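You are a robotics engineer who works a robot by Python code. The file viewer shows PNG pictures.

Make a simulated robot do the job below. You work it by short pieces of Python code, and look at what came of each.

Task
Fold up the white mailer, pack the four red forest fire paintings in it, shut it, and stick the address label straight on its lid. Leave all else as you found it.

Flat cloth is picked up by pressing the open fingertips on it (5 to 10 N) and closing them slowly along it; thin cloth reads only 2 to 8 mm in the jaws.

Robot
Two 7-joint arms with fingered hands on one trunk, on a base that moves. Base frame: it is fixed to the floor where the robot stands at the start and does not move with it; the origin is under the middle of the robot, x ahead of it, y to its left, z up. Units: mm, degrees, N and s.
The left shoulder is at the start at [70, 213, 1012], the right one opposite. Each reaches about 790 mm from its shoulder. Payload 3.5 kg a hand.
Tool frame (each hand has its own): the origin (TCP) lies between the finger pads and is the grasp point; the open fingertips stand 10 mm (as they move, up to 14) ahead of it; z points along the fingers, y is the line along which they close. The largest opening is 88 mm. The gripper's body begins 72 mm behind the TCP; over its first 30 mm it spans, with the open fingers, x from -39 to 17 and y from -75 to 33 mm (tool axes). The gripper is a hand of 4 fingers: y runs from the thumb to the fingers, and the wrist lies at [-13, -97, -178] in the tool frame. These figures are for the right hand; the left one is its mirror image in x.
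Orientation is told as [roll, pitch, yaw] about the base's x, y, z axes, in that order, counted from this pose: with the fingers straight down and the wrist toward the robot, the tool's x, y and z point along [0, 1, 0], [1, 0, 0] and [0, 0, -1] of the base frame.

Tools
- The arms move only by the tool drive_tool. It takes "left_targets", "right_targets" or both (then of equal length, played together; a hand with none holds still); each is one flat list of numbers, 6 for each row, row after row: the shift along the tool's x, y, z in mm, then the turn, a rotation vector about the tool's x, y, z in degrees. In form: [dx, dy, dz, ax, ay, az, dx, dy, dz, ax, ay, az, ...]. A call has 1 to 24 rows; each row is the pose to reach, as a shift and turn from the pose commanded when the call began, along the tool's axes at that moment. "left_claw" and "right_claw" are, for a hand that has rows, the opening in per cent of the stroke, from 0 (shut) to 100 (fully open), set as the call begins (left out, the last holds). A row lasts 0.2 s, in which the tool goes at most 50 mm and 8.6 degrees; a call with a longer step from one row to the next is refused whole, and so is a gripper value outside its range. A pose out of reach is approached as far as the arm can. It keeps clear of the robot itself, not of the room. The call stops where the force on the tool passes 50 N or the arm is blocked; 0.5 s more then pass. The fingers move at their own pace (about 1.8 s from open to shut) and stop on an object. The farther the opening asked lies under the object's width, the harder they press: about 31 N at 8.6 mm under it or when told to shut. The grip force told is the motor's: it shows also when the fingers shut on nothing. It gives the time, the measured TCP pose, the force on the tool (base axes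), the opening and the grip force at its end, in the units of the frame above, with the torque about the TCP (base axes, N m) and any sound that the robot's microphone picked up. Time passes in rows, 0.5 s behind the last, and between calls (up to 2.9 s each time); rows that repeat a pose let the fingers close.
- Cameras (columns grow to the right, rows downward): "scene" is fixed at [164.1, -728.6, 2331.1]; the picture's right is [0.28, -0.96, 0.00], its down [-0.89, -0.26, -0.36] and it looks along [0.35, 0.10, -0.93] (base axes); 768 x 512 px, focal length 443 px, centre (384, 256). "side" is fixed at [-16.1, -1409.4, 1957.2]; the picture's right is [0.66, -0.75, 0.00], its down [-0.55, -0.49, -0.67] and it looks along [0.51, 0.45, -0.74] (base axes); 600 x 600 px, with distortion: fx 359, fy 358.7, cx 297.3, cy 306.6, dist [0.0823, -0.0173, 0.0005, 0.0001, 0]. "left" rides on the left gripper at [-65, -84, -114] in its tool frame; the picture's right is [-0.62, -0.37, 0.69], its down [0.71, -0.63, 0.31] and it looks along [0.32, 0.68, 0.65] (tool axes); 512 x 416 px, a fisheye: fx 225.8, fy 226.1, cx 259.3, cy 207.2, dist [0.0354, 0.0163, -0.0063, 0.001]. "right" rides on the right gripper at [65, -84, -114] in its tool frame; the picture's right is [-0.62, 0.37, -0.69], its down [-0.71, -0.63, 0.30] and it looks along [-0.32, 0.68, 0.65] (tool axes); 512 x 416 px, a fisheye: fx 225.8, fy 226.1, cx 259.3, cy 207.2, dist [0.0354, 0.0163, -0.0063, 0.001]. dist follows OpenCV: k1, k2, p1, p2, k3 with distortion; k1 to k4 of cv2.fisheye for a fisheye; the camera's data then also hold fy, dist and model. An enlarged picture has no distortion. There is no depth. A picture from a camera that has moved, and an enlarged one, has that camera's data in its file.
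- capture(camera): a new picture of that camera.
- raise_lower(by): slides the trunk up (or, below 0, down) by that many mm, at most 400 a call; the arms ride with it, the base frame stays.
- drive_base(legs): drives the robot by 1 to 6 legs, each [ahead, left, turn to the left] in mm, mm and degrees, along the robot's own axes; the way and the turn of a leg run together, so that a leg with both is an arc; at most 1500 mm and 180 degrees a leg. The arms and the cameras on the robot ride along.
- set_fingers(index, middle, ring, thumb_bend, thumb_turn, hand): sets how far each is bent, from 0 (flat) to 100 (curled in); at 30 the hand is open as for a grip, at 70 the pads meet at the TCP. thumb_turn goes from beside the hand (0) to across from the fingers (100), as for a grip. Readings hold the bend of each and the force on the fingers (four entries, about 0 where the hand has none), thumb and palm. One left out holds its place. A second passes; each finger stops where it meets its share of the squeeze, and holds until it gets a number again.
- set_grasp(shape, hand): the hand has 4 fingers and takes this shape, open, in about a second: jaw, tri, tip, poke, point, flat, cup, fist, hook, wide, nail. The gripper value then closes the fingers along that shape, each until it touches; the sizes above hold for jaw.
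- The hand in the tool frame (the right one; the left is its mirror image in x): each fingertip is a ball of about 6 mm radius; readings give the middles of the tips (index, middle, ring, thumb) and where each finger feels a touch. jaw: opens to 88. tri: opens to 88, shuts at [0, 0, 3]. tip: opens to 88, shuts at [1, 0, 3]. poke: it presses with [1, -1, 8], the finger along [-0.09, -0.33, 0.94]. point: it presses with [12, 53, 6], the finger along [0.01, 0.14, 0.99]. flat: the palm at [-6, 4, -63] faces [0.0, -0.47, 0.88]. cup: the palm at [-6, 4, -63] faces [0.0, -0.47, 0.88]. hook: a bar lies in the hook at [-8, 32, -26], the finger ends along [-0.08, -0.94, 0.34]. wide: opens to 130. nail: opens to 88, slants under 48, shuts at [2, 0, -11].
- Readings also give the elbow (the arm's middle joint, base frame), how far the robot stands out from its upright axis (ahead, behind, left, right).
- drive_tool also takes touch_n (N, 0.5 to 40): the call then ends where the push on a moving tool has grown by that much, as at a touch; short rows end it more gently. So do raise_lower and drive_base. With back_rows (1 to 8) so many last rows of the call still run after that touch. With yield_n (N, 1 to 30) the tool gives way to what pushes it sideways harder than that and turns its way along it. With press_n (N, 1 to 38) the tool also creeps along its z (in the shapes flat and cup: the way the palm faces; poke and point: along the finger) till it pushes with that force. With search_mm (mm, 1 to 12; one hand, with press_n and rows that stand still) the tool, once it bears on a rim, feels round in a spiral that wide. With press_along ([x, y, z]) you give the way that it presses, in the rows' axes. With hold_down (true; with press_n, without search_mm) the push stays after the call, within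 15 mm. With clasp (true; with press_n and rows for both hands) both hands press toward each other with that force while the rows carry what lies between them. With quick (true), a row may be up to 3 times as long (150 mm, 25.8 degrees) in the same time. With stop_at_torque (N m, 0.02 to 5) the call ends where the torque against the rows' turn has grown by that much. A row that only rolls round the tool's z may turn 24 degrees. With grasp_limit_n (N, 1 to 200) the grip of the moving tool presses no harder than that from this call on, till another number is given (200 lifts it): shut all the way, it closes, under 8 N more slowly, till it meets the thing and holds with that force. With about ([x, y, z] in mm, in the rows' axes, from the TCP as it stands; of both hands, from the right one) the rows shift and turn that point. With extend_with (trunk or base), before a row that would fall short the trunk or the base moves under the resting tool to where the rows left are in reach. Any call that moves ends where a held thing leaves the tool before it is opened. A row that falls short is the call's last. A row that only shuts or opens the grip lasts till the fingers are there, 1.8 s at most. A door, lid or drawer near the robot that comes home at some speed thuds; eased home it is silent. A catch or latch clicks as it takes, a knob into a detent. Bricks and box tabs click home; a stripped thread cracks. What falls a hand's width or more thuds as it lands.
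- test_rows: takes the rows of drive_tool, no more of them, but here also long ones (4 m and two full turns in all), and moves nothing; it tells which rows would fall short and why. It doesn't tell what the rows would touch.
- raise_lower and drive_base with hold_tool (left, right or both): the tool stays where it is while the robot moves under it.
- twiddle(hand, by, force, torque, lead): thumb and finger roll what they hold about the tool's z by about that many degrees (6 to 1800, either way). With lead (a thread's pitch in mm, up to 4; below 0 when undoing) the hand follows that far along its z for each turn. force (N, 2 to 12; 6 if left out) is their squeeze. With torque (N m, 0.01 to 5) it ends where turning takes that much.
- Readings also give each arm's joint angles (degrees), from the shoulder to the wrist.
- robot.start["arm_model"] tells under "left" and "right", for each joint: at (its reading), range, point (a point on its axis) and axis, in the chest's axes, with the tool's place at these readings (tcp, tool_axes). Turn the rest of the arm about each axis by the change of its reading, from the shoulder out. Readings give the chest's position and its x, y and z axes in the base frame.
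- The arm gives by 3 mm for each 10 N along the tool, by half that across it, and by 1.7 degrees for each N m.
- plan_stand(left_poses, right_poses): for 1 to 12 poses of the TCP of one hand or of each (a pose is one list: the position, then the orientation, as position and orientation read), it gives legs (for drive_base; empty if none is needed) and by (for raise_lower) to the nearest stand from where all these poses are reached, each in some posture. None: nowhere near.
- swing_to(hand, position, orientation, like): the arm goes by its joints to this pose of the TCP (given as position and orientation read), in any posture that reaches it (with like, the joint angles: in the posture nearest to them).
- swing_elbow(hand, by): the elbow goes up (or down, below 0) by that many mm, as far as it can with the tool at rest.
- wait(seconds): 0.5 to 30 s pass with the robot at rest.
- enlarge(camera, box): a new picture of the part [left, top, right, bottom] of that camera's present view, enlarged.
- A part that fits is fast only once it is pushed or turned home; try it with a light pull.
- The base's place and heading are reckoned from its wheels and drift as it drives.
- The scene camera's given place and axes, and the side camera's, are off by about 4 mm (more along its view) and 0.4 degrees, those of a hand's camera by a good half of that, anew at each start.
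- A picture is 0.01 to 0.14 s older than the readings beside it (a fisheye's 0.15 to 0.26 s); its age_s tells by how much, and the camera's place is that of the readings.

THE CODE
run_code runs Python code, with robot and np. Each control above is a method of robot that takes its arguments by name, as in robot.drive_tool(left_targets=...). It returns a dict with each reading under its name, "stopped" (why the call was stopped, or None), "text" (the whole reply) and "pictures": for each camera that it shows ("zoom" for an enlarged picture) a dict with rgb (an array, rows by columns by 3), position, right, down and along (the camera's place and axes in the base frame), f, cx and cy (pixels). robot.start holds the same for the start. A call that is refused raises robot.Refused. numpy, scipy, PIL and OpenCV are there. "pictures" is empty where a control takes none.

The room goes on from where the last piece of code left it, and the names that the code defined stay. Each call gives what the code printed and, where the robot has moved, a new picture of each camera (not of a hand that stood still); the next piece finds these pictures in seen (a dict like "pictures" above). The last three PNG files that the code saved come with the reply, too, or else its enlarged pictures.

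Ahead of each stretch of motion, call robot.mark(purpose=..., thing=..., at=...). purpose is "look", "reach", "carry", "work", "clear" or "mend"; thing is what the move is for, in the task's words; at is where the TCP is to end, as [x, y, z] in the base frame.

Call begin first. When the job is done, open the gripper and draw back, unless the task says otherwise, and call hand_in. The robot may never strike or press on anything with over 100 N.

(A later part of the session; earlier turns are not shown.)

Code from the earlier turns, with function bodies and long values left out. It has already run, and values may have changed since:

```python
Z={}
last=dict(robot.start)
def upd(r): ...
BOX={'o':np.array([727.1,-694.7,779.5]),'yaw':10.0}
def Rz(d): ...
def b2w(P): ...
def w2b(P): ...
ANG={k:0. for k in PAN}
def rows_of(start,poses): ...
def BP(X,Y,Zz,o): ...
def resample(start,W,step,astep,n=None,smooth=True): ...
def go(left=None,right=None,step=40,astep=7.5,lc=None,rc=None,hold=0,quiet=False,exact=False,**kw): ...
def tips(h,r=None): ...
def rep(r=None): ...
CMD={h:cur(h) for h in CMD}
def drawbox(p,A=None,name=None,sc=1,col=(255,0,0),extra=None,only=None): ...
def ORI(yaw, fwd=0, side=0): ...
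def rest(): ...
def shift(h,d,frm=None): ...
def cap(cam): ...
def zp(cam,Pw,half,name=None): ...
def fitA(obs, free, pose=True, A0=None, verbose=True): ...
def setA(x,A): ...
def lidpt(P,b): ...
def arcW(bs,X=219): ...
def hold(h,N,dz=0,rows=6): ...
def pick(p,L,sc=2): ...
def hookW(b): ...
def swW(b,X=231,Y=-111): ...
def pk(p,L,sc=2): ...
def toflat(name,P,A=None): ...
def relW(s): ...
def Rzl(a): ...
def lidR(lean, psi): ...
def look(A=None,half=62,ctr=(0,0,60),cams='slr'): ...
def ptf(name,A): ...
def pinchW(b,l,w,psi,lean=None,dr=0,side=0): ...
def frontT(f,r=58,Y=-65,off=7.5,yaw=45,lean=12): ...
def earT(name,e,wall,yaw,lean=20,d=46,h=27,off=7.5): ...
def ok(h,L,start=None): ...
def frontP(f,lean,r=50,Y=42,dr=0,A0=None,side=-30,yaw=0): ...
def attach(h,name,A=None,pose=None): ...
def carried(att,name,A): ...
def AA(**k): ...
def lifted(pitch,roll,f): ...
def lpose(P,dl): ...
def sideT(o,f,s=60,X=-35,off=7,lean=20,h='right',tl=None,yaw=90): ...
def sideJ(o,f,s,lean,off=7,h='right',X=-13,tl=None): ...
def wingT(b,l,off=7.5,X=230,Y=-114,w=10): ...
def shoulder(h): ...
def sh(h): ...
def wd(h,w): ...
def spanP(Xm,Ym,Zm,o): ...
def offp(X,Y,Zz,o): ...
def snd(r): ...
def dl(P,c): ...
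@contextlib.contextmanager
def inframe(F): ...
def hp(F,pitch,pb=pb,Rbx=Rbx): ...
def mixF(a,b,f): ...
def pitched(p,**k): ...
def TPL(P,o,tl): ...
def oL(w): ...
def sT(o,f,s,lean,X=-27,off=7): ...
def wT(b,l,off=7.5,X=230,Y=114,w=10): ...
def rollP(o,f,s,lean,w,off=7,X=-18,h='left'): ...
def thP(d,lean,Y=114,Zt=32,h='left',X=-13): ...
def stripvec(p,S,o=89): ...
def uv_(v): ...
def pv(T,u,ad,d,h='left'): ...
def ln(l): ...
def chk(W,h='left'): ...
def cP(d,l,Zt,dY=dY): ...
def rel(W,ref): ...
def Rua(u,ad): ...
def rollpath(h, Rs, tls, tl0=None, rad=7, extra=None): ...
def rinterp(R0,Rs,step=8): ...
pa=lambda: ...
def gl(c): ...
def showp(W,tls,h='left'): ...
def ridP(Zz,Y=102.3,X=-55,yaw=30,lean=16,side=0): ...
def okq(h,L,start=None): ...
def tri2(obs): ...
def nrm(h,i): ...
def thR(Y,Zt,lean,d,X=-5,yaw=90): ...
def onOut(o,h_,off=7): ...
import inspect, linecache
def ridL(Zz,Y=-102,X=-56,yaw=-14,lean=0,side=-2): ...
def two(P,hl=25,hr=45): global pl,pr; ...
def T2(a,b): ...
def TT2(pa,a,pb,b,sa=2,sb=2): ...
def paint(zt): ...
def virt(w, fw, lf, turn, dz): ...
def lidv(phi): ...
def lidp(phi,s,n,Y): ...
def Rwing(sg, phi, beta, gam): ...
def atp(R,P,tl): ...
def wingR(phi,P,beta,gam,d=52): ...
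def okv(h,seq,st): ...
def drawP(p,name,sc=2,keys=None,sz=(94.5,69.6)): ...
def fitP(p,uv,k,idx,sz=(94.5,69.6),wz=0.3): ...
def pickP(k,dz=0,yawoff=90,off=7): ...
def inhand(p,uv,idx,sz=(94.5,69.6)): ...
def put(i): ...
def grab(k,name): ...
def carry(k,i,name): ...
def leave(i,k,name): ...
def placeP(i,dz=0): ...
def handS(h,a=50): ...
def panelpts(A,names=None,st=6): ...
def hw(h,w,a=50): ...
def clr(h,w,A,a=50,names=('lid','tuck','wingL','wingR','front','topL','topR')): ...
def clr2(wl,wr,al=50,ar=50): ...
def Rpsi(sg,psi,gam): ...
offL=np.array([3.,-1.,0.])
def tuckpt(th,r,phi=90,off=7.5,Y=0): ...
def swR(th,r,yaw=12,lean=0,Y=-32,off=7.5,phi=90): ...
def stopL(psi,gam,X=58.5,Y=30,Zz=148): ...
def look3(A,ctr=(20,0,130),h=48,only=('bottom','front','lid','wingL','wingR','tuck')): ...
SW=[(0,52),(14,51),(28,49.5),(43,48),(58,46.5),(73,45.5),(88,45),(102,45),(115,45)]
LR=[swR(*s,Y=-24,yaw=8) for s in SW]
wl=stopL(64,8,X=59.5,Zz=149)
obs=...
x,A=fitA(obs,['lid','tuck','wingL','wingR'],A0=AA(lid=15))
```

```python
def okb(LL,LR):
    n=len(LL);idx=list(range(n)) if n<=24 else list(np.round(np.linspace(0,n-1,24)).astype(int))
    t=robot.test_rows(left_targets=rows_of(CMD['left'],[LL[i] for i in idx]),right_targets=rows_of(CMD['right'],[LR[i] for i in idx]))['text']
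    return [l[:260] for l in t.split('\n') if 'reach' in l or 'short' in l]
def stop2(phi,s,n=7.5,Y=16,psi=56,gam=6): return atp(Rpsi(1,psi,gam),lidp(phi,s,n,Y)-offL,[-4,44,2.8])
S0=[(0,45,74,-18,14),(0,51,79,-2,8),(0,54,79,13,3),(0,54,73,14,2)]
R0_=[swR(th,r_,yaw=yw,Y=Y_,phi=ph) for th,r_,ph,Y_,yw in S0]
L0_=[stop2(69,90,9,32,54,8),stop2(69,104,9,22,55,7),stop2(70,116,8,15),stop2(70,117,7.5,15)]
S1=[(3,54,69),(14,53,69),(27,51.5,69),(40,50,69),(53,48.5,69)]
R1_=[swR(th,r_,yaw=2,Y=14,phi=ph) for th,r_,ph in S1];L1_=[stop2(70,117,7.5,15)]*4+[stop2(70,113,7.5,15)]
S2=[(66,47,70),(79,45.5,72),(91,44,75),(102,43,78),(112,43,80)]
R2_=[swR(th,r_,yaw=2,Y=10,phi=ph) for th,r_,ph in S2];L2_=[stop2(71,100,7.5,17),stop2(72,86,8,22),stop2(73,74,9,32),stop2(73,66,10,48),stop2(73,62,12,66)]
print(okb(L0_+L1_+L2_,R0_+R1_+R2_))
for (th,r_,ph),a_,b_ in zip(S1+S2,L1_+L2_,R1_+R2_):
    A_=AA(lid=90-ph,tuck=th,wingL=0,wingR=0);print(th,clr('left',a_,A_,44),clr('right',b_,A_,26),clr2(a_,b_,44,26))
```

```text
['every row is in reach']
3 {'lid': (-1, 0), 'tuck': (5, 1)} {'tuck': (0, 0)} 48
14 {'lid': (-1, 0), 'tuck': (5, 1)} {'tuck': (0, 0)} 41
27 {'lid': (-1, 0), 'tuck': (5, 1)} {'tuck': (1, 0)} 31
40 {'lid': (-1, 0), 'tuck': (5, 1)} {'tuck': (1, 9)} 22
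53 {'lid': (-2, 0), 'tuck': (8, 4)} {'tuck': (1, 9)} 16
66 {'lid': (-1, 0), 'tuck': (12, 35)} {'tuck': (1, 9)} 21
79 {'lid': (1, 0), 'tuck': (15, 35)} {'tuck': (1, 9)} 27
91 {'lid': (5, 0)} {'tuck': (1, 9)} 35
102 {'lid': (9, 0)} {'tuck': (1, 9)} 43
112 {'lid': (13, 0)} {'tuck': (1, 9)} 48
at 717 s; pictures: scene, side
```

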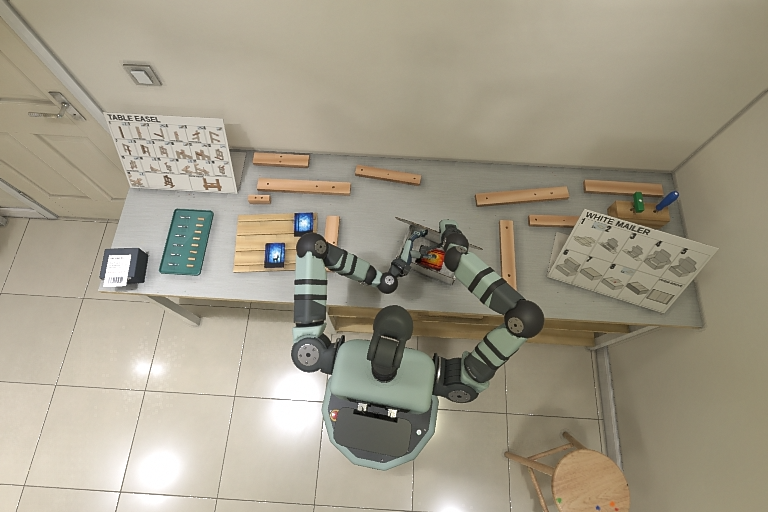

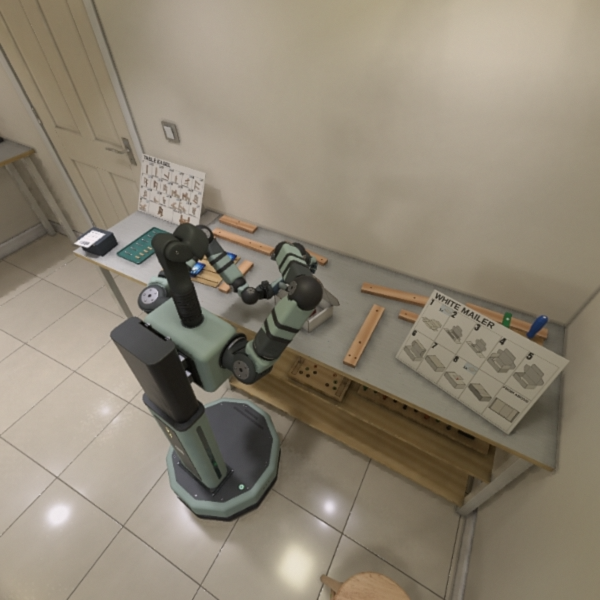

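```python
robot.mark(purpose='mend',thing='tuck flap of the mailer (set the stop nearer the crease)',at=R0_[-1][0].tolist())
r=go(left=L0_,right=R0_,exact=True);assert not r['stopped']
robot.mark(purpose='work',thing='tuck flap of the mailer (crease it)',at=R2_[-1][0].tolist())
r=go(left=L1_[:4],right=R1_[:4],exact=True);print(tips('left')+offL,tips('right'))
look3(AA(lid=21,tuck=40,wingL=0,wingR=0),h=42)
```

```text
t 718.2 stopped: None ["left joints allow a turn about the tool's z of: [0.0, 0.0]", "right joints allow a turn about the tool's z of: [40.0, -160.0]"]
  left [-23.3  -6.2 174.6] [-84.2   0.1  33.9] F [-0.3 -1.5  0.2] w 78.9 ff [0.1, 0.0, 0.1, 0.1, 0.0, 0.0] q [111  18  50 125 -29  70   5] dcmd [-2.  -0.2  1.4]
  right [ -5.4  22.1 250.7] [-0.1 -0.2  1.6] F [0.9 0.6 0.2] w 39.1 ff [0.9, 0.0, 0.0, 0.1, 0.0, 0.0] q [153   8  53  97  60 -22   2] dcmd [ 0.5 -0.  -0. ]
t 719.5 stopped: None ["left joints allow a turn about the tool's z of: [0.0, 0.0]", "right joints allow a turn about the tool's z of: [50.0, -190.0]"]
  left [-24.9  -4.8 171.8] [-84.    0.3  33.9] F [-3.8  1.1 -4.1] w 80.1 ff [4.9, 0.0, 0.0, 0.1, 0.1, 0.0] q [110  18  50 125 -28  71   5] dcmd [-3.6  1.2 -1.4]
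  right [-46.2  21.  226. ] [ 0.  -0.5  1.7] F [ 3.2 -1.7  3.4] w 40.8 ff [1.1, 3.6, 0.0, 0.0, 0.0, 0.0] q [155  10  56 109  60 -18  12] dcmd [-0.2 -1.1  1.3]
[[ 17.4  15.6 173.8]
 [ 16.7  16.6 160.9]
 [ 14.6  21.8 147.9]
 [-57.6 -33.4 171.6]] [[-21.2  27.3 223.2]
 [-19.1  12.6 223.1]
 [-18.9  -1.6 226.5]
 [-72.7  20.2 224.3]]
at 720 s; pictures: scene, right, left, side, s.png, l.png, r.png
```

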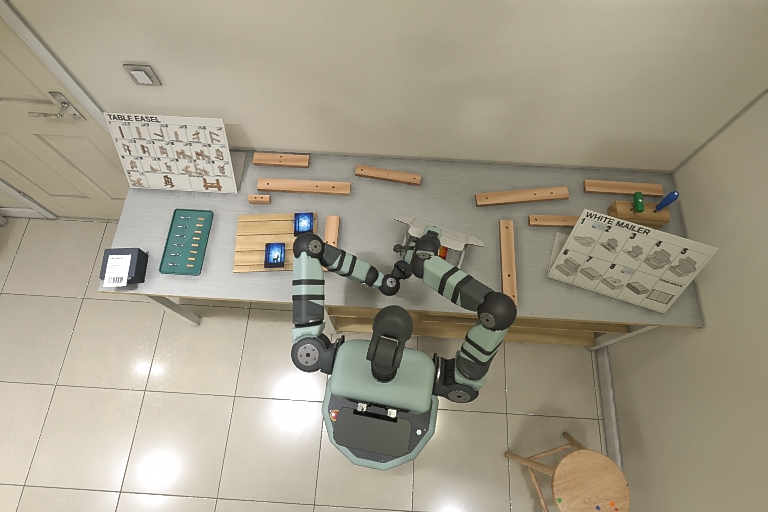

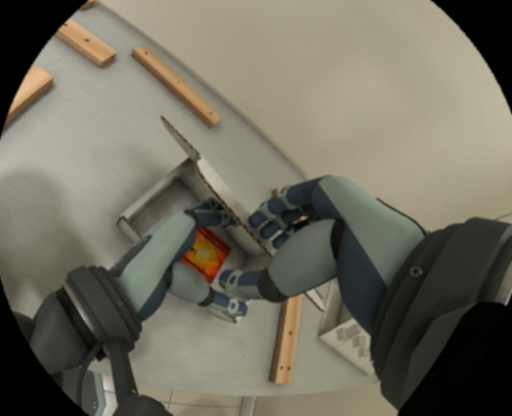

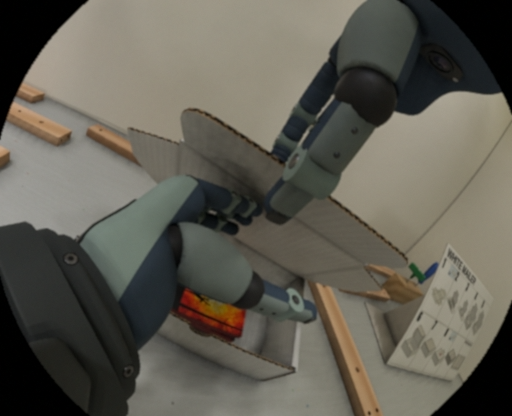

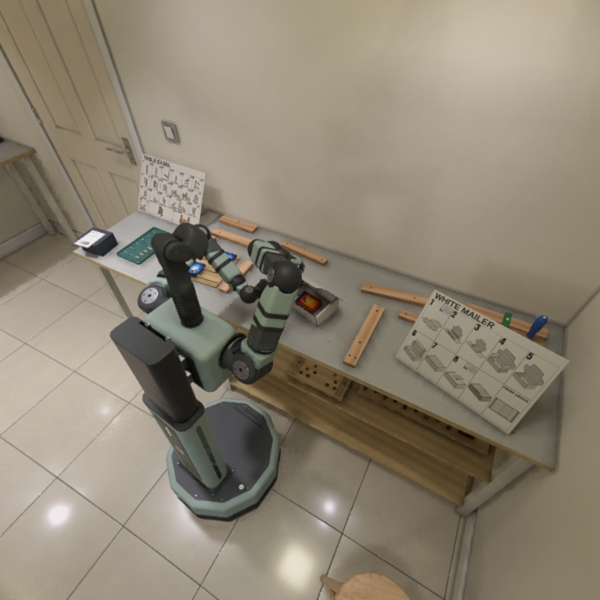

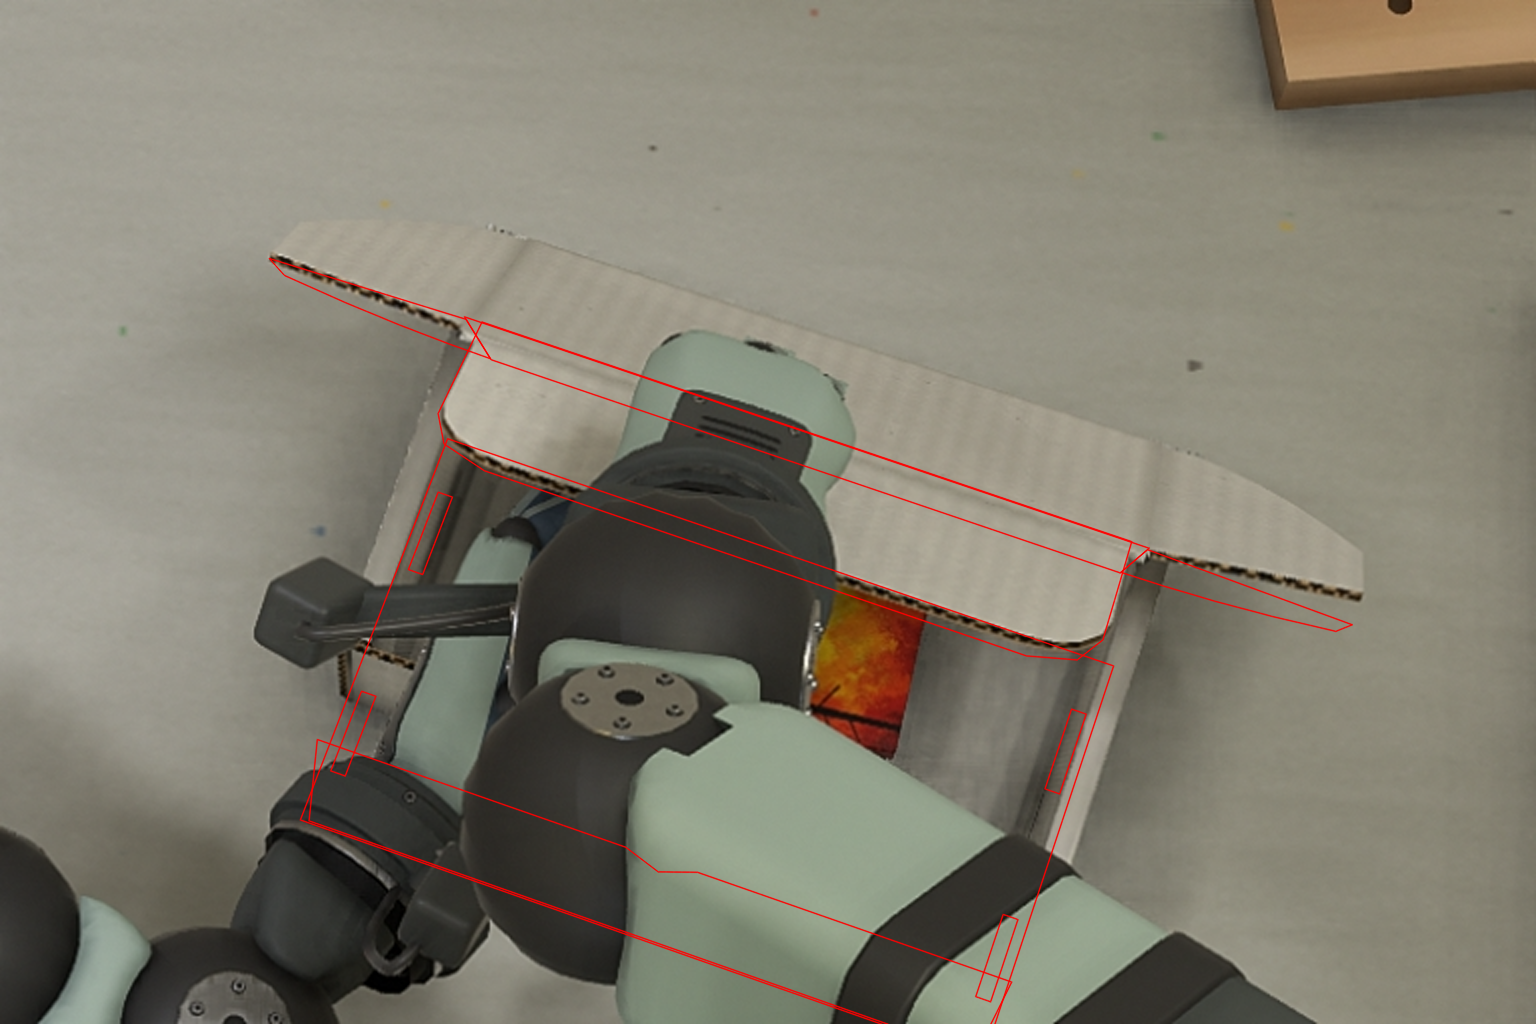

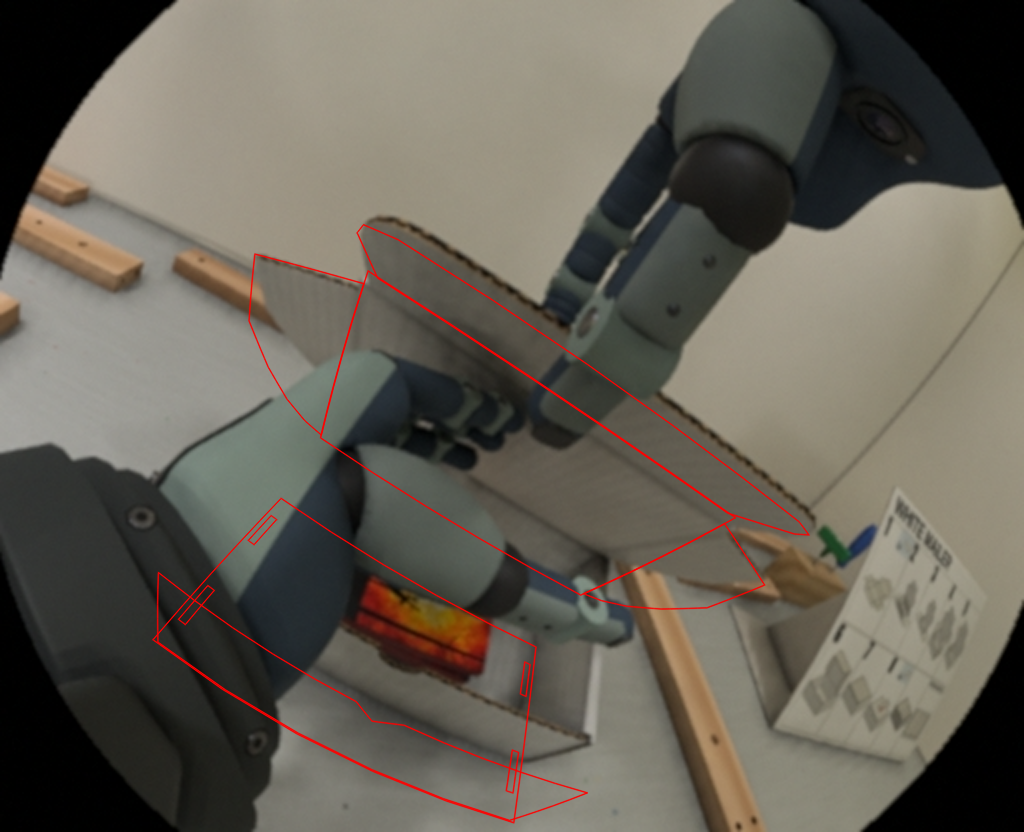

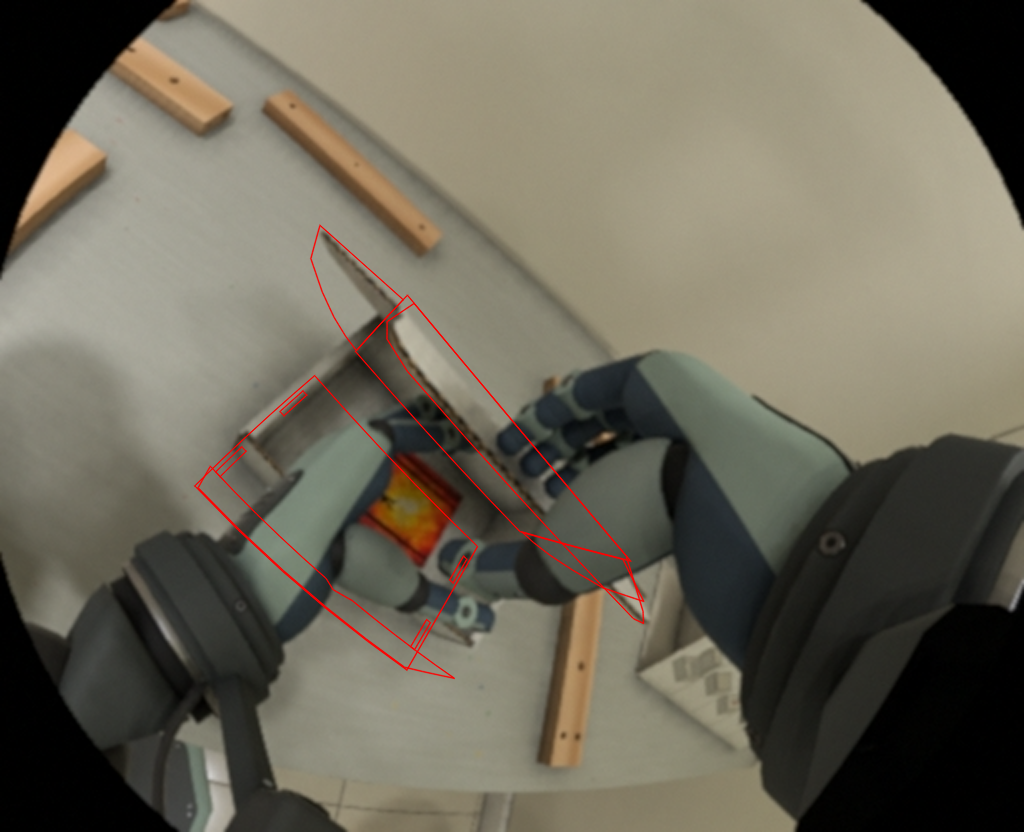

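```python
obs=pk(Z['s'],[(358,648,'front',(-135.5,105)),(343,694,'outL',(-67.5,107.5)),(270,258,'wingL',(238,157.2)),(300,222,'wingL',(193.2,157.2)),(1361,597,'wingR',(238,-157.2)),(1361,550,'wingR',(193.2,-157.2)),(529,240,'lid',(135.6,97.6)),(1160,444,'lid',(135.6,-97.6)),(465,335,'lid',(265.7,97.6)),(1145,556,'lid',(265.7,-97.6)),(500,464,'tuck',(328.8,72)),(1040,642,'tuck',(328.8,-72))])
obs+=pk(Z['r'],[(247,436,'front',(-135.5,105)),(323,233,'wingL',(238,157.2)),(642,620,'wingR',(238,-157.2)),(472,643,'front',(-135.5,-105))])
obs+=pk(Z['l'],[(589,740,'front',(-135.5,-105)),(520,762,'outR',(-67.5,-107.5)),(256,255,'wingL',(238,157.2)),(385,219,'tuck',(327,80))])
x,A=fitA(obs,['lid','tuck','wingL','wingR'],A0=AA(lid=35,tuck=25))
x2,A2=fitA(obs,['lid','tuck','wingL','wingR','roll','pitch','dz'],A0=AA(lid=35,tuck=25))
```

```text
pose [ 813.2 -760.8   -4.5] angles {'lid': 35.6, 'tuck': 16.3, 'wingL': -1.1, 'wingR': -6.0} 
res [ -0.4  -0.3  -0.7  12.1   3.   -2.    2.1   2.4  -0.   -2.1  -1.    2.6  -1.    9.4  -2.4  10.2   0.2   0.2  -0.2   1.4   1.5  -0.5  -4.1  -1.7   0.6  -2.2  -0.2   0.4  -3.4 -27.3   2.1  -2.2   0.6
  -3.   -0.5   7.9   1.3  10.1  -0.2  11.2]
pose [ 822.1 -761.1   -4.5] angles {'lid': 30.6, 'tuck': 14.8, 'wingL': 2.7, 'wingR': -2.0, 'roll': 0.1, 'pitch': -7.7, 'dz': 8.3} 
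res [ -0.7  -0.3   2.    3.9   0.8  -0.3   0.4   2.    0.2   1.3  -0.    3.8  -0.3   2.6   0.2   4.3  -1.   -0.4   0.4   1.7   0.2   0.4  -4.2  -0.1   0.3  -2.3  -0.9  -3.9   4.4 -20.1   0.9  -2.5  -0.7
  -2.7  -0.4  -1.2   0.2  -0.1   2.9   0.2]
at 720 s; pictures: none, as the robot has not moved
```

```python
setA(x2,AA(lid=12,tuck=3,wingL=1,wingR=-1))
print(tips('right'),tips('left')+offL)
LR=[swR(th,r_,yaw=2,Y=Y_,phi=ph) for th,r_,ph,Y_ in ((10,55,54,14),(7,54,58,14),(5,53,63,14),(3,52,69,13),(2,52,75,10),(0,52,81,0))]
print([np.round(w2b(w[0])-w2b(CMD['right'][0])) for w in LR])
LL=[shift('left',[-2*k_,3*max(0,k_-2)**2*0.6,-1.5*k_]) for k_ in range(1,7)]
print(okb(LL,LR));assert ok('right',LR)
robot.mark(purpose='mend',thing='mailer (let it settle flat)',at=LR[-1][0].tolist())
r=go(left=LL,right=LR,exact=True);print(snd(r));rest()
look3(ANG,h=44)
```

```text
[[ -61.8   27.9  223.2]
 [ -59.7   13.2  223.1]
 [ -59.6   -1.   226.5]
 [-113.2   21.1  224.3]] [[-23.2  16.  173.8]
 [-23.9  17.  160.9]
 [-26.   22.2 147.9]
 [-98.4 -32.6 171.6]]
[array([16., -1., -3.]), array([30., -1.,  5.]), array([46., -1., 13.]), array([66., -2., 20.]), array([86., -5., 25.]), array([106., -15.,  29.])]
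['every row is in reach']
t 721.4 stopped: None ["left joints allow a turn about the tool's z of: [0.0, 0.0]", "right joints allow a turn about the tool's z of: [30.0, -110.0]"]
  left [-75.7  23.4 165.5] [-84.2   0.   33.4] F [-0.4  0.6  0.2] w 80.1 ff [0.0, 0.0, 0.0, 0.0, 0.0, 0.1] q [121   8  28 128 -56  71   1] dcmd [-1.7 -0.   1.3]
  right [ 17.9   7.1 252. ] [ 0.  -0.3  1.9] F [-0.  -0.8 -0.4] w 39.3 ff [0.1, 0.0, 0.0, 0.1, 0.1, 0.0] q [147   6  46  82  56 -24  -9] dcmd [-1.7 -1.  -1.5]
[]
at 721 s; pictures: scene, right, left, side, s.png, l.png, r.png
```

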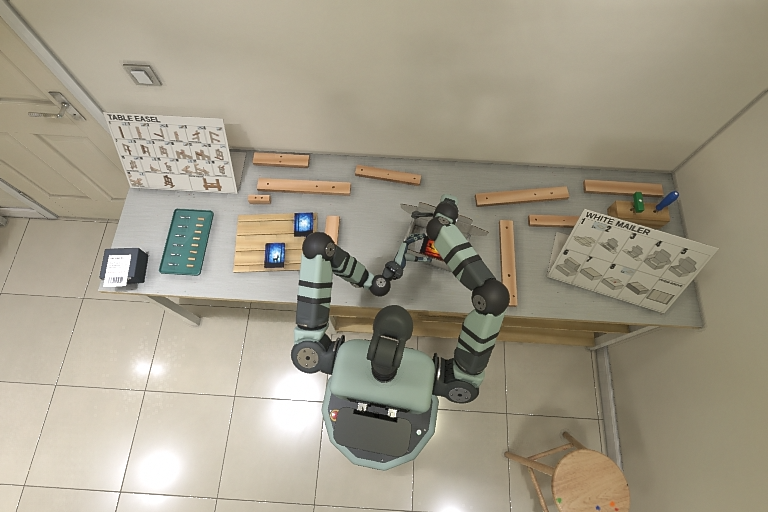

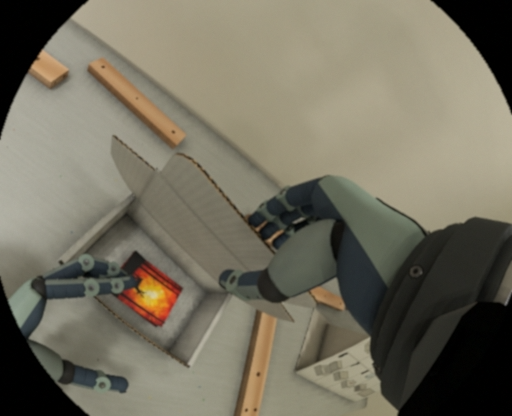

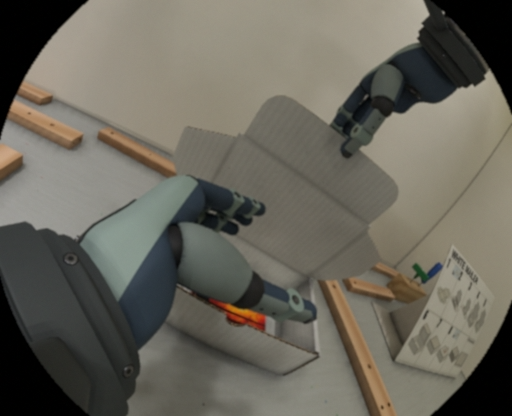

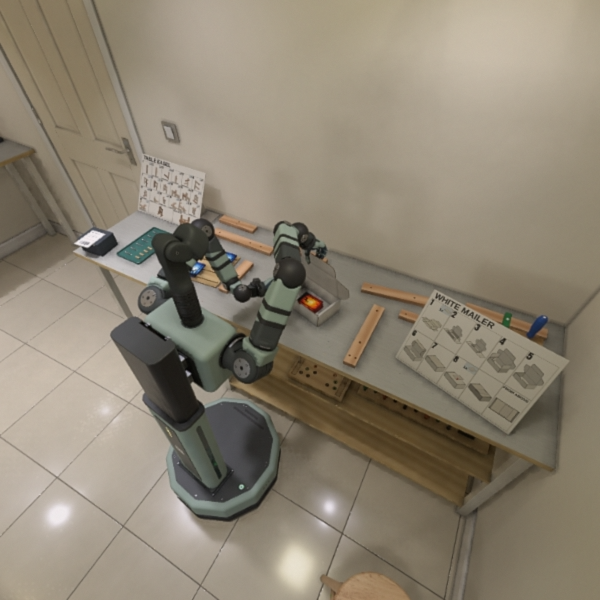

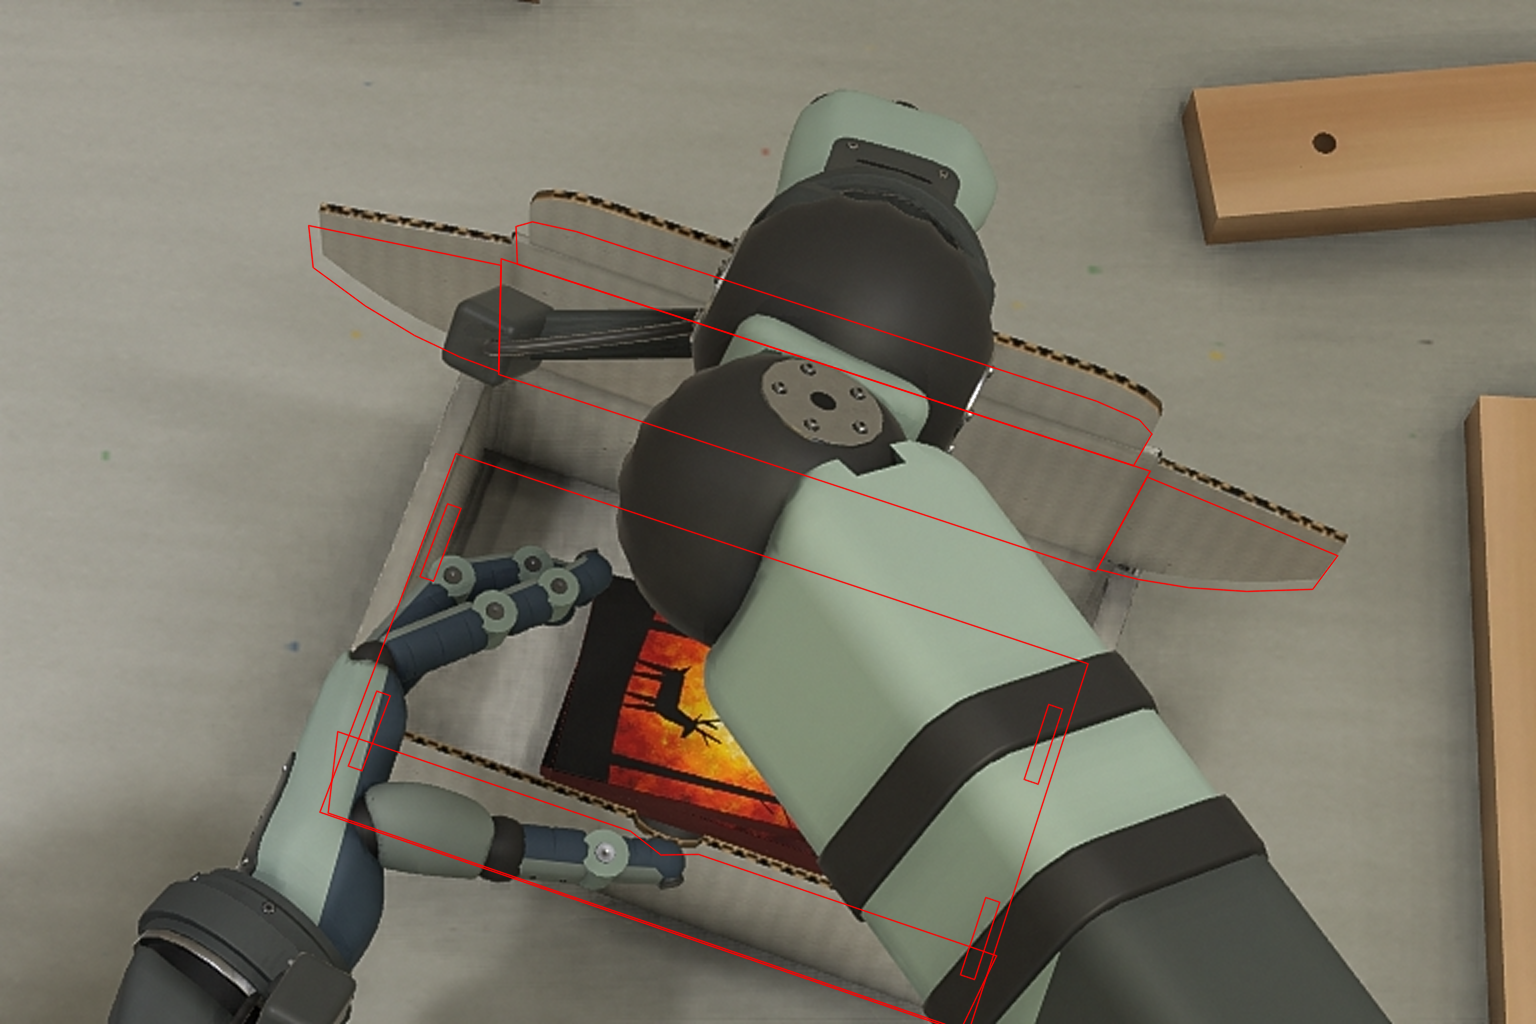

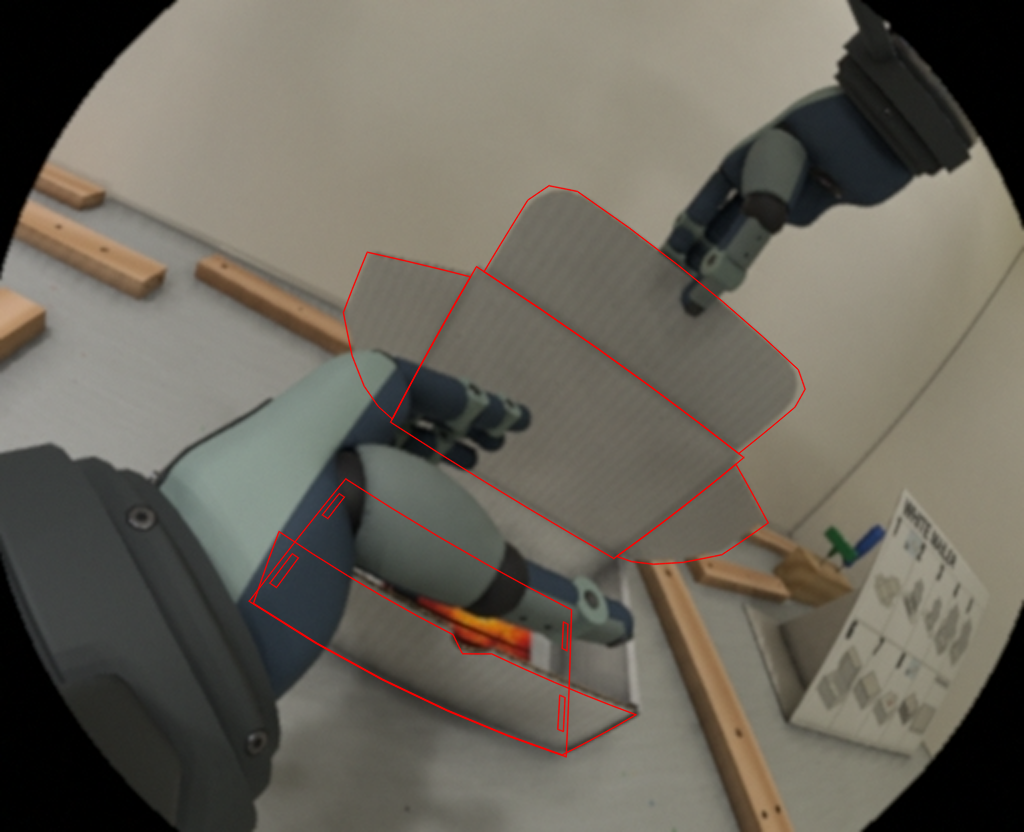

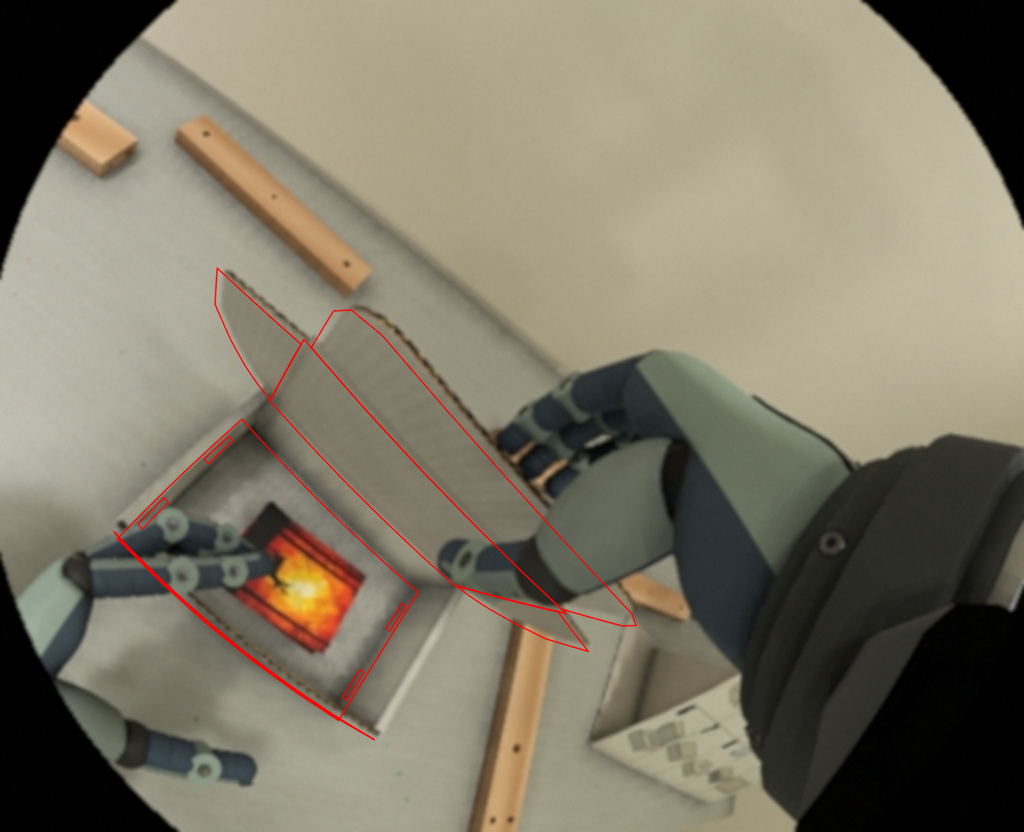

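```python
obs=pk(Z['s'],[(321,208,'wingL',(238,157.2)),(324,255,'wingL',(193.2,157.2)),(1346,539,'wingR',(238,-157.2)),(1322,577,'wingR',(193.2,-157.2)),(515,235,'lid',(265.7,97.6)),(1158,454,'lid',(265.7,-97.6)),(637,812,'front',(-135.5,11.5)),(700,839,'front',(-135.5,-11.5)),(1135,571,'back',(135.5,-105))])
obs+=pk(Z['r'],[(121,524,'front',(-135.5,105)),(227,271,'wingL',(238,157.2)),(587,641,'wingR',(238,-157.2)),(376,731,'front',(-135.5,-105)),(311,342,'lid',(265.7,97.6)),(368,309,'tuck',(328,77))])
x,A=fitA(obs,['lid','tuck','wingL','wingR']);setA(x,A)
def wingpose(sg,phi,th,tw,gam,kap,s=88,r=36,pitch=None,dP=(0,0,0)):
    # pinch point on the wing at angle th; the hand is turned by tw about the hinge, and pitched as for lid angle 'pitch'
    u,n=lidv(phi);Yv=np.array([0,sg,0.]);t=np.radians(th);P=lidp(phi,s,0,sg*97.6)+r*(Yv*np.cos(t)+n*np.sin(t))+np.array(dP)-(offL if sg>0 else 0)
    u,n=lidv(phi if pitch is None else pitch);t,g,k=np.radians([tw,gam,kap]);er=Yv*np.cos(t)+n*np.sin(t);eo=-n*np.cos(t)+Yv*np.sin(t)
    z0=-u*np.sin(g)-er*np.cos(g);z=z0*np.cos(k)-eo*np.sin(k);y=eo*np.cos(k)+z0*np.sin(k)
    return atp(Rz(BOX['yaw'])@np.array([np.cross(y,z),y,z]).T,P,[0,0,2.5])
ph0=90-ANG['lid']
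for gam,twf,kap in ((50,70,8),(60,66,10),(40,72,6),(70,60,14)):
    SQ=[(ph0,0,0,0,ph0),(ph0,45,40,kap/2,ph0),(ph0,90,twf,kap,ph0),(60,90,twf,kap,ph0-5),(40,90,twf,kap,ph0-12)]
    WLs=[wingpose(1,ph,th,tw,gam,k,pitch=pt) for ph,th,tw,k,pt in SQ];WRs=[wingpose(-1,ph,th,tw,gam,k,pitch=pt) for ph,th,tw,k,pt in SQ]
    print(gam,twf,kap,okb([BP(-60,170,200,ORI(0,10,-50))]+WLs,[BP(20,-130,270,ORI(0,0,20))]+WRs))
    for (ph,th,tw,k,pt),a_,b_ in zip(SQ,WLs,WRs):
        A_=AA(lid=90-ph,wingL=th,wingR=th);print('   ',ph,th,clr('left',a_,A_,7),clr2(a_,b_,7,7),wd('left',a_),wd('right',b_),np.round(hw('left',a_,7)[0][49]))
```

```text
pose [ 827.7 -762.2   -5.1] angles {'lid': 11.7, 'tuck': 10.3, 'wingL': 3.0, 'wingR': -2.1} 
res [-0.8  0.9 -0.4 -0.3  0.   0.1 -0.3 -0.9 -0.9  1.   0.1  0.6 -1.   0.5  1.7 -0.1 -2.7 -1.2  0.3 -0.8 -0.1 -3.2  3.1  2.5  0.8  2.   2.4 -4.5  2.   8.8]
50 70 8 ['left hand would fall short: row 6 (row 6: the arm would meet the other arm; short by 34.0 mm and 7.0 degrees; another posture of the arm reaches the last pose; with extend_with the robot looks for a place from which the rows are in reach)']
    78.26424833440753 0 {'wingL': (0, 39)} 248 466 393 [-72. 260. 263.]
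    78.26424833440753 45 {'wingL': (0, 39)} 141 391 315 [-148.  169.  252.]
    78.26424833440753 90 {'wingL': (-4, 41)} 33 400 327 [-161.   77.  254.]
    60 90 {'wingL': (-4, 41)} 33 373 300 [-192.   77.  218.]
    40 90 {'wingL': (-4, 41), 'topL': (2, 18)} 33 358 288 [-217.   77.  165.]
60 66 10 ['every row is in reach']
    78.26424833440753 0 {'wingL': (0, 39)} 228 461 388 [-76. 235. 283.]
    78.26424833440753 45 {'wingL': (0, 39)} 106 408 333 [-135.  152.  277.]
    78.26424833440753 90 {'wingL': (-4, 41)} 30 418 344 [-142.   83.  281.]
    60 90 {'wingL': (-4, 41)} 30 385 312 [-175.   83.  247.]
    40 90 {'wingL': (-4, 41), 'topL': (5, 18)} 30 362 290 [-203.   83.  196.]
40 72 6 ["right hand would fall short: row 6 (row 6: the arm would meet the robot's body; short by 15.0 mm and 3.0 degrees; another posture of the arm reaches the last pose; with extend_with the robot looks for a place from which the rows are in reach)"]
    78.26424833440753 0 {'wingL': (0, 39)} 249 473 401 [-67. 280. 240.]
    78.26424833440753 45 {'wingL': (0, 39)} 175 380 305 [-158.  182.  224.]
    78.26424833440753 90 {'wingL': (-3, 41)} 35 389 317 [-175.   71.  223.]
    60 90 {'wingL': (-3, 41)} 35 368 297 [-203.   71.  186.]
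    40 90 {'wingL': (-3, 41), 'topL': (0, 18)} 35 362 295 [-224.   71.  132.]
70 60 14 ['every row is in reach']
    78.26424833440753 0 {'wingL': (0, 39)} 178 459 386 [-79. 208. 298.]
    78.26424833440753 45 {'wingL': (0, 0)} 73 431 357 [-116.  135.  300.]
    78.26424833440753 90 {'wingL': (-5, 41)} 30 442 368 [-116.   94.  307.]
    60 90 {'wingL': (-5, 41)} 30 405 331 [-151.   94.  275.]
    40 90 {'tuck': (7, 46), 'wingL': (-5, 41), 'topL': (9, 18)} 30 374 300 [-184.   94.  227.]
at 721 s; pictures: scene, side
```

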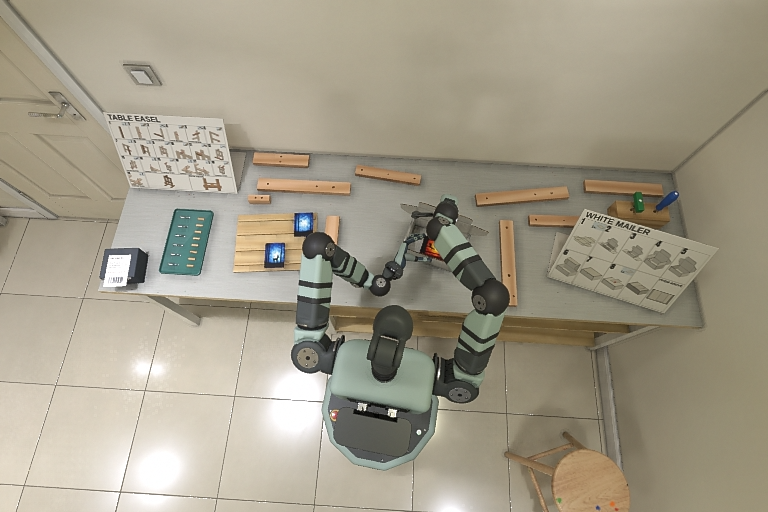

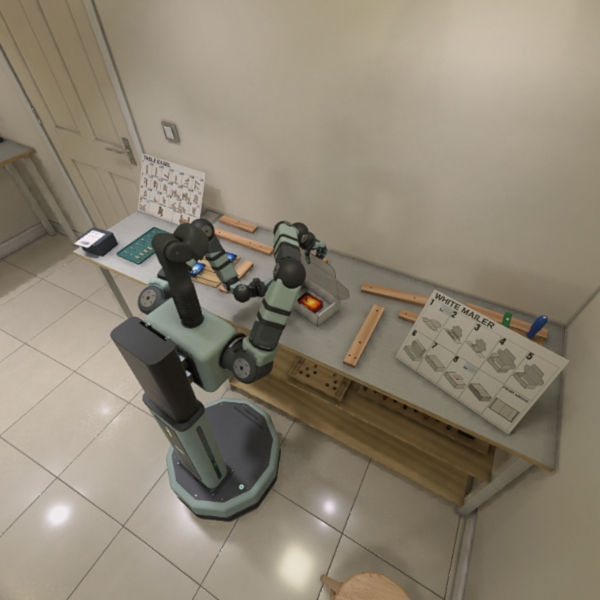

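```python
BOX['o'][:2]=[824.5,-761.5];BOX['yaw']=-4.8;ANG.update(lid=11.5,tuck=4,wingL=2,wingR=-1)
offL=np.array([2.,-1.,0.])
ph0=90-ANG['lid'];GM=60
def wp(sg,ph,th,tw,k,pt=None,**kw): return wingpose(sg,ph,th,tw,GM,k,s=91,r=36,pitch=pt,**kw)
def back(w,d): return w[0]-d*w[1][:,2],w[1]
aL,aR=wp(1,ph0,0,0,0),wp(-1,ph0,0,0,0)
WL=[BP(-45,125,205,ORI(12,8,-55)),back(aL,62),back(aL,36)];WR=[BP(20,-100,252,ORI(0,4,10)),back(aR,62),back(aR,36)]
n=max(len(resample(CMD['left'],WL,32,7.8)),len(resample(CMD['right'],WR,32,7.8)))
LL=resample(CMD['left'],WL,32,7.8,n);LR=resample(CMD['right'],WR,32,7.8,n)
print(n,okb(LL+[aL],LR+[aR]));print([clr('left',x,ANG,30) for x in LL]);print([clr('right',x,ANG,26) for x in LR]);print([clr2(a_,b_) for a_,b_ in zip(LL,LR)])
```

```text
9 ['every row is in reach']
[{}, {}, {}, {}, {}, {}, {}, {}, {}]
[{'tuck': (9, 0)}, {'tuck': (10, 9)}, {'tuck': (11, 9)}, {'tuck': (12, 0)}, {}, {}, {}, {}, {}]
[95, 119, 149, 176, 206, 231, 260, 290, 264]
at 721 s; pictures: scene, side
```

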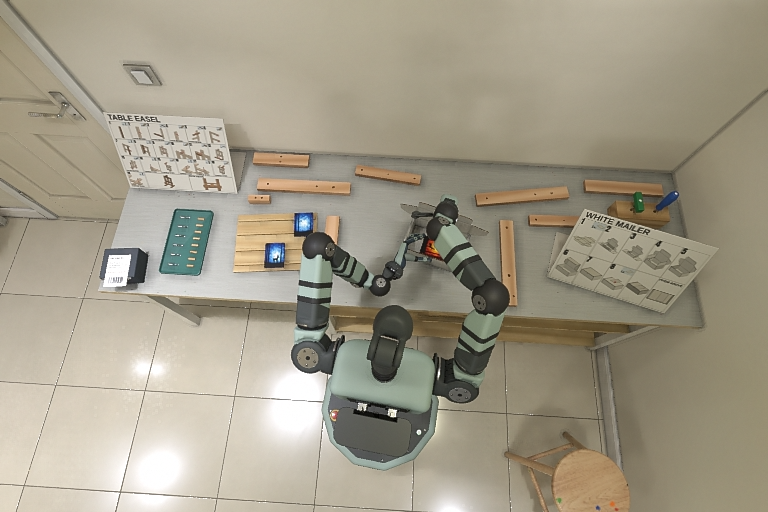

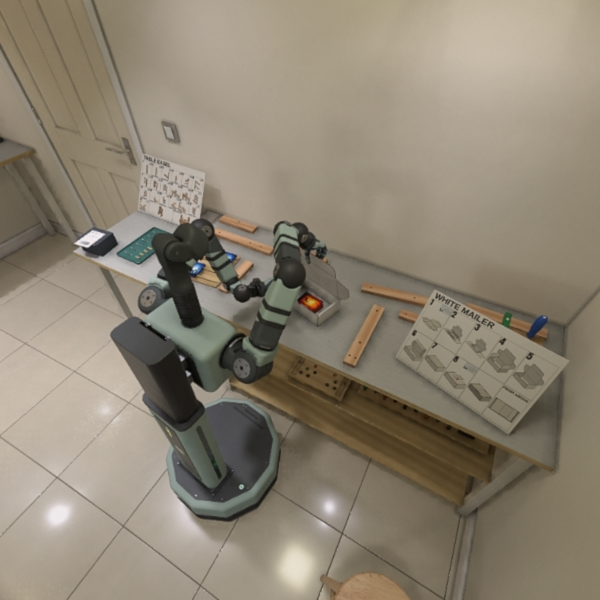

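```python
robot.mark(purpose='reach',thing='lid wings of the mailer',at=aL[0].tolist())
r=go(left=LL,right=LR,exact=True,lc=45);rest()
def look4(A,ctr=(20,0,120),h=44,only=('bottom','front','lid','wingL','wingR','tuck'),hh=120):
    Z['s']=zp('scene',b2w(ctr),h);drawbox(Z['s'],A,'s.png',2,only=only)
    for c in ('left','right'):
        Z[c[0]]=cap(c);drawbox(Z[c[0]],A,c[0]+'.png',2,only=only)
look4(ANG)
```

```text
t 724.3 stopped: None ["left joints allow a turn about the tool's z of: [80.0, -110.0]", "right joints allow a turn about the tool's z of: [110.0, -240.0]"]
  left [ 42.4 153.6 191.8] [-30.2 -11.7  -0.1] F [ 0.1 -0.5 -0.6] w 39.8 ff [0.0, 0.0, 0.1, 0.0, 0.0, 0.0] q [140  14  21  90 -10  -7   0] dcmd [ 2.2 -0.3  0.5]
  right [  43.1 -154.4  190.7] [ 29.9 -11.5  -0.3] F [-0.   0.3 -0.1] w 39.3 ff [0.1, 0.0, 0.0, 0.1, 0.1, 0.0] q [148  59  37 109  30   2 -22] dcmd [ 0.9 -1.6 -0.6]
at 724 s; pictures: scene, right, left, side, s.png, l.png, r.png
```

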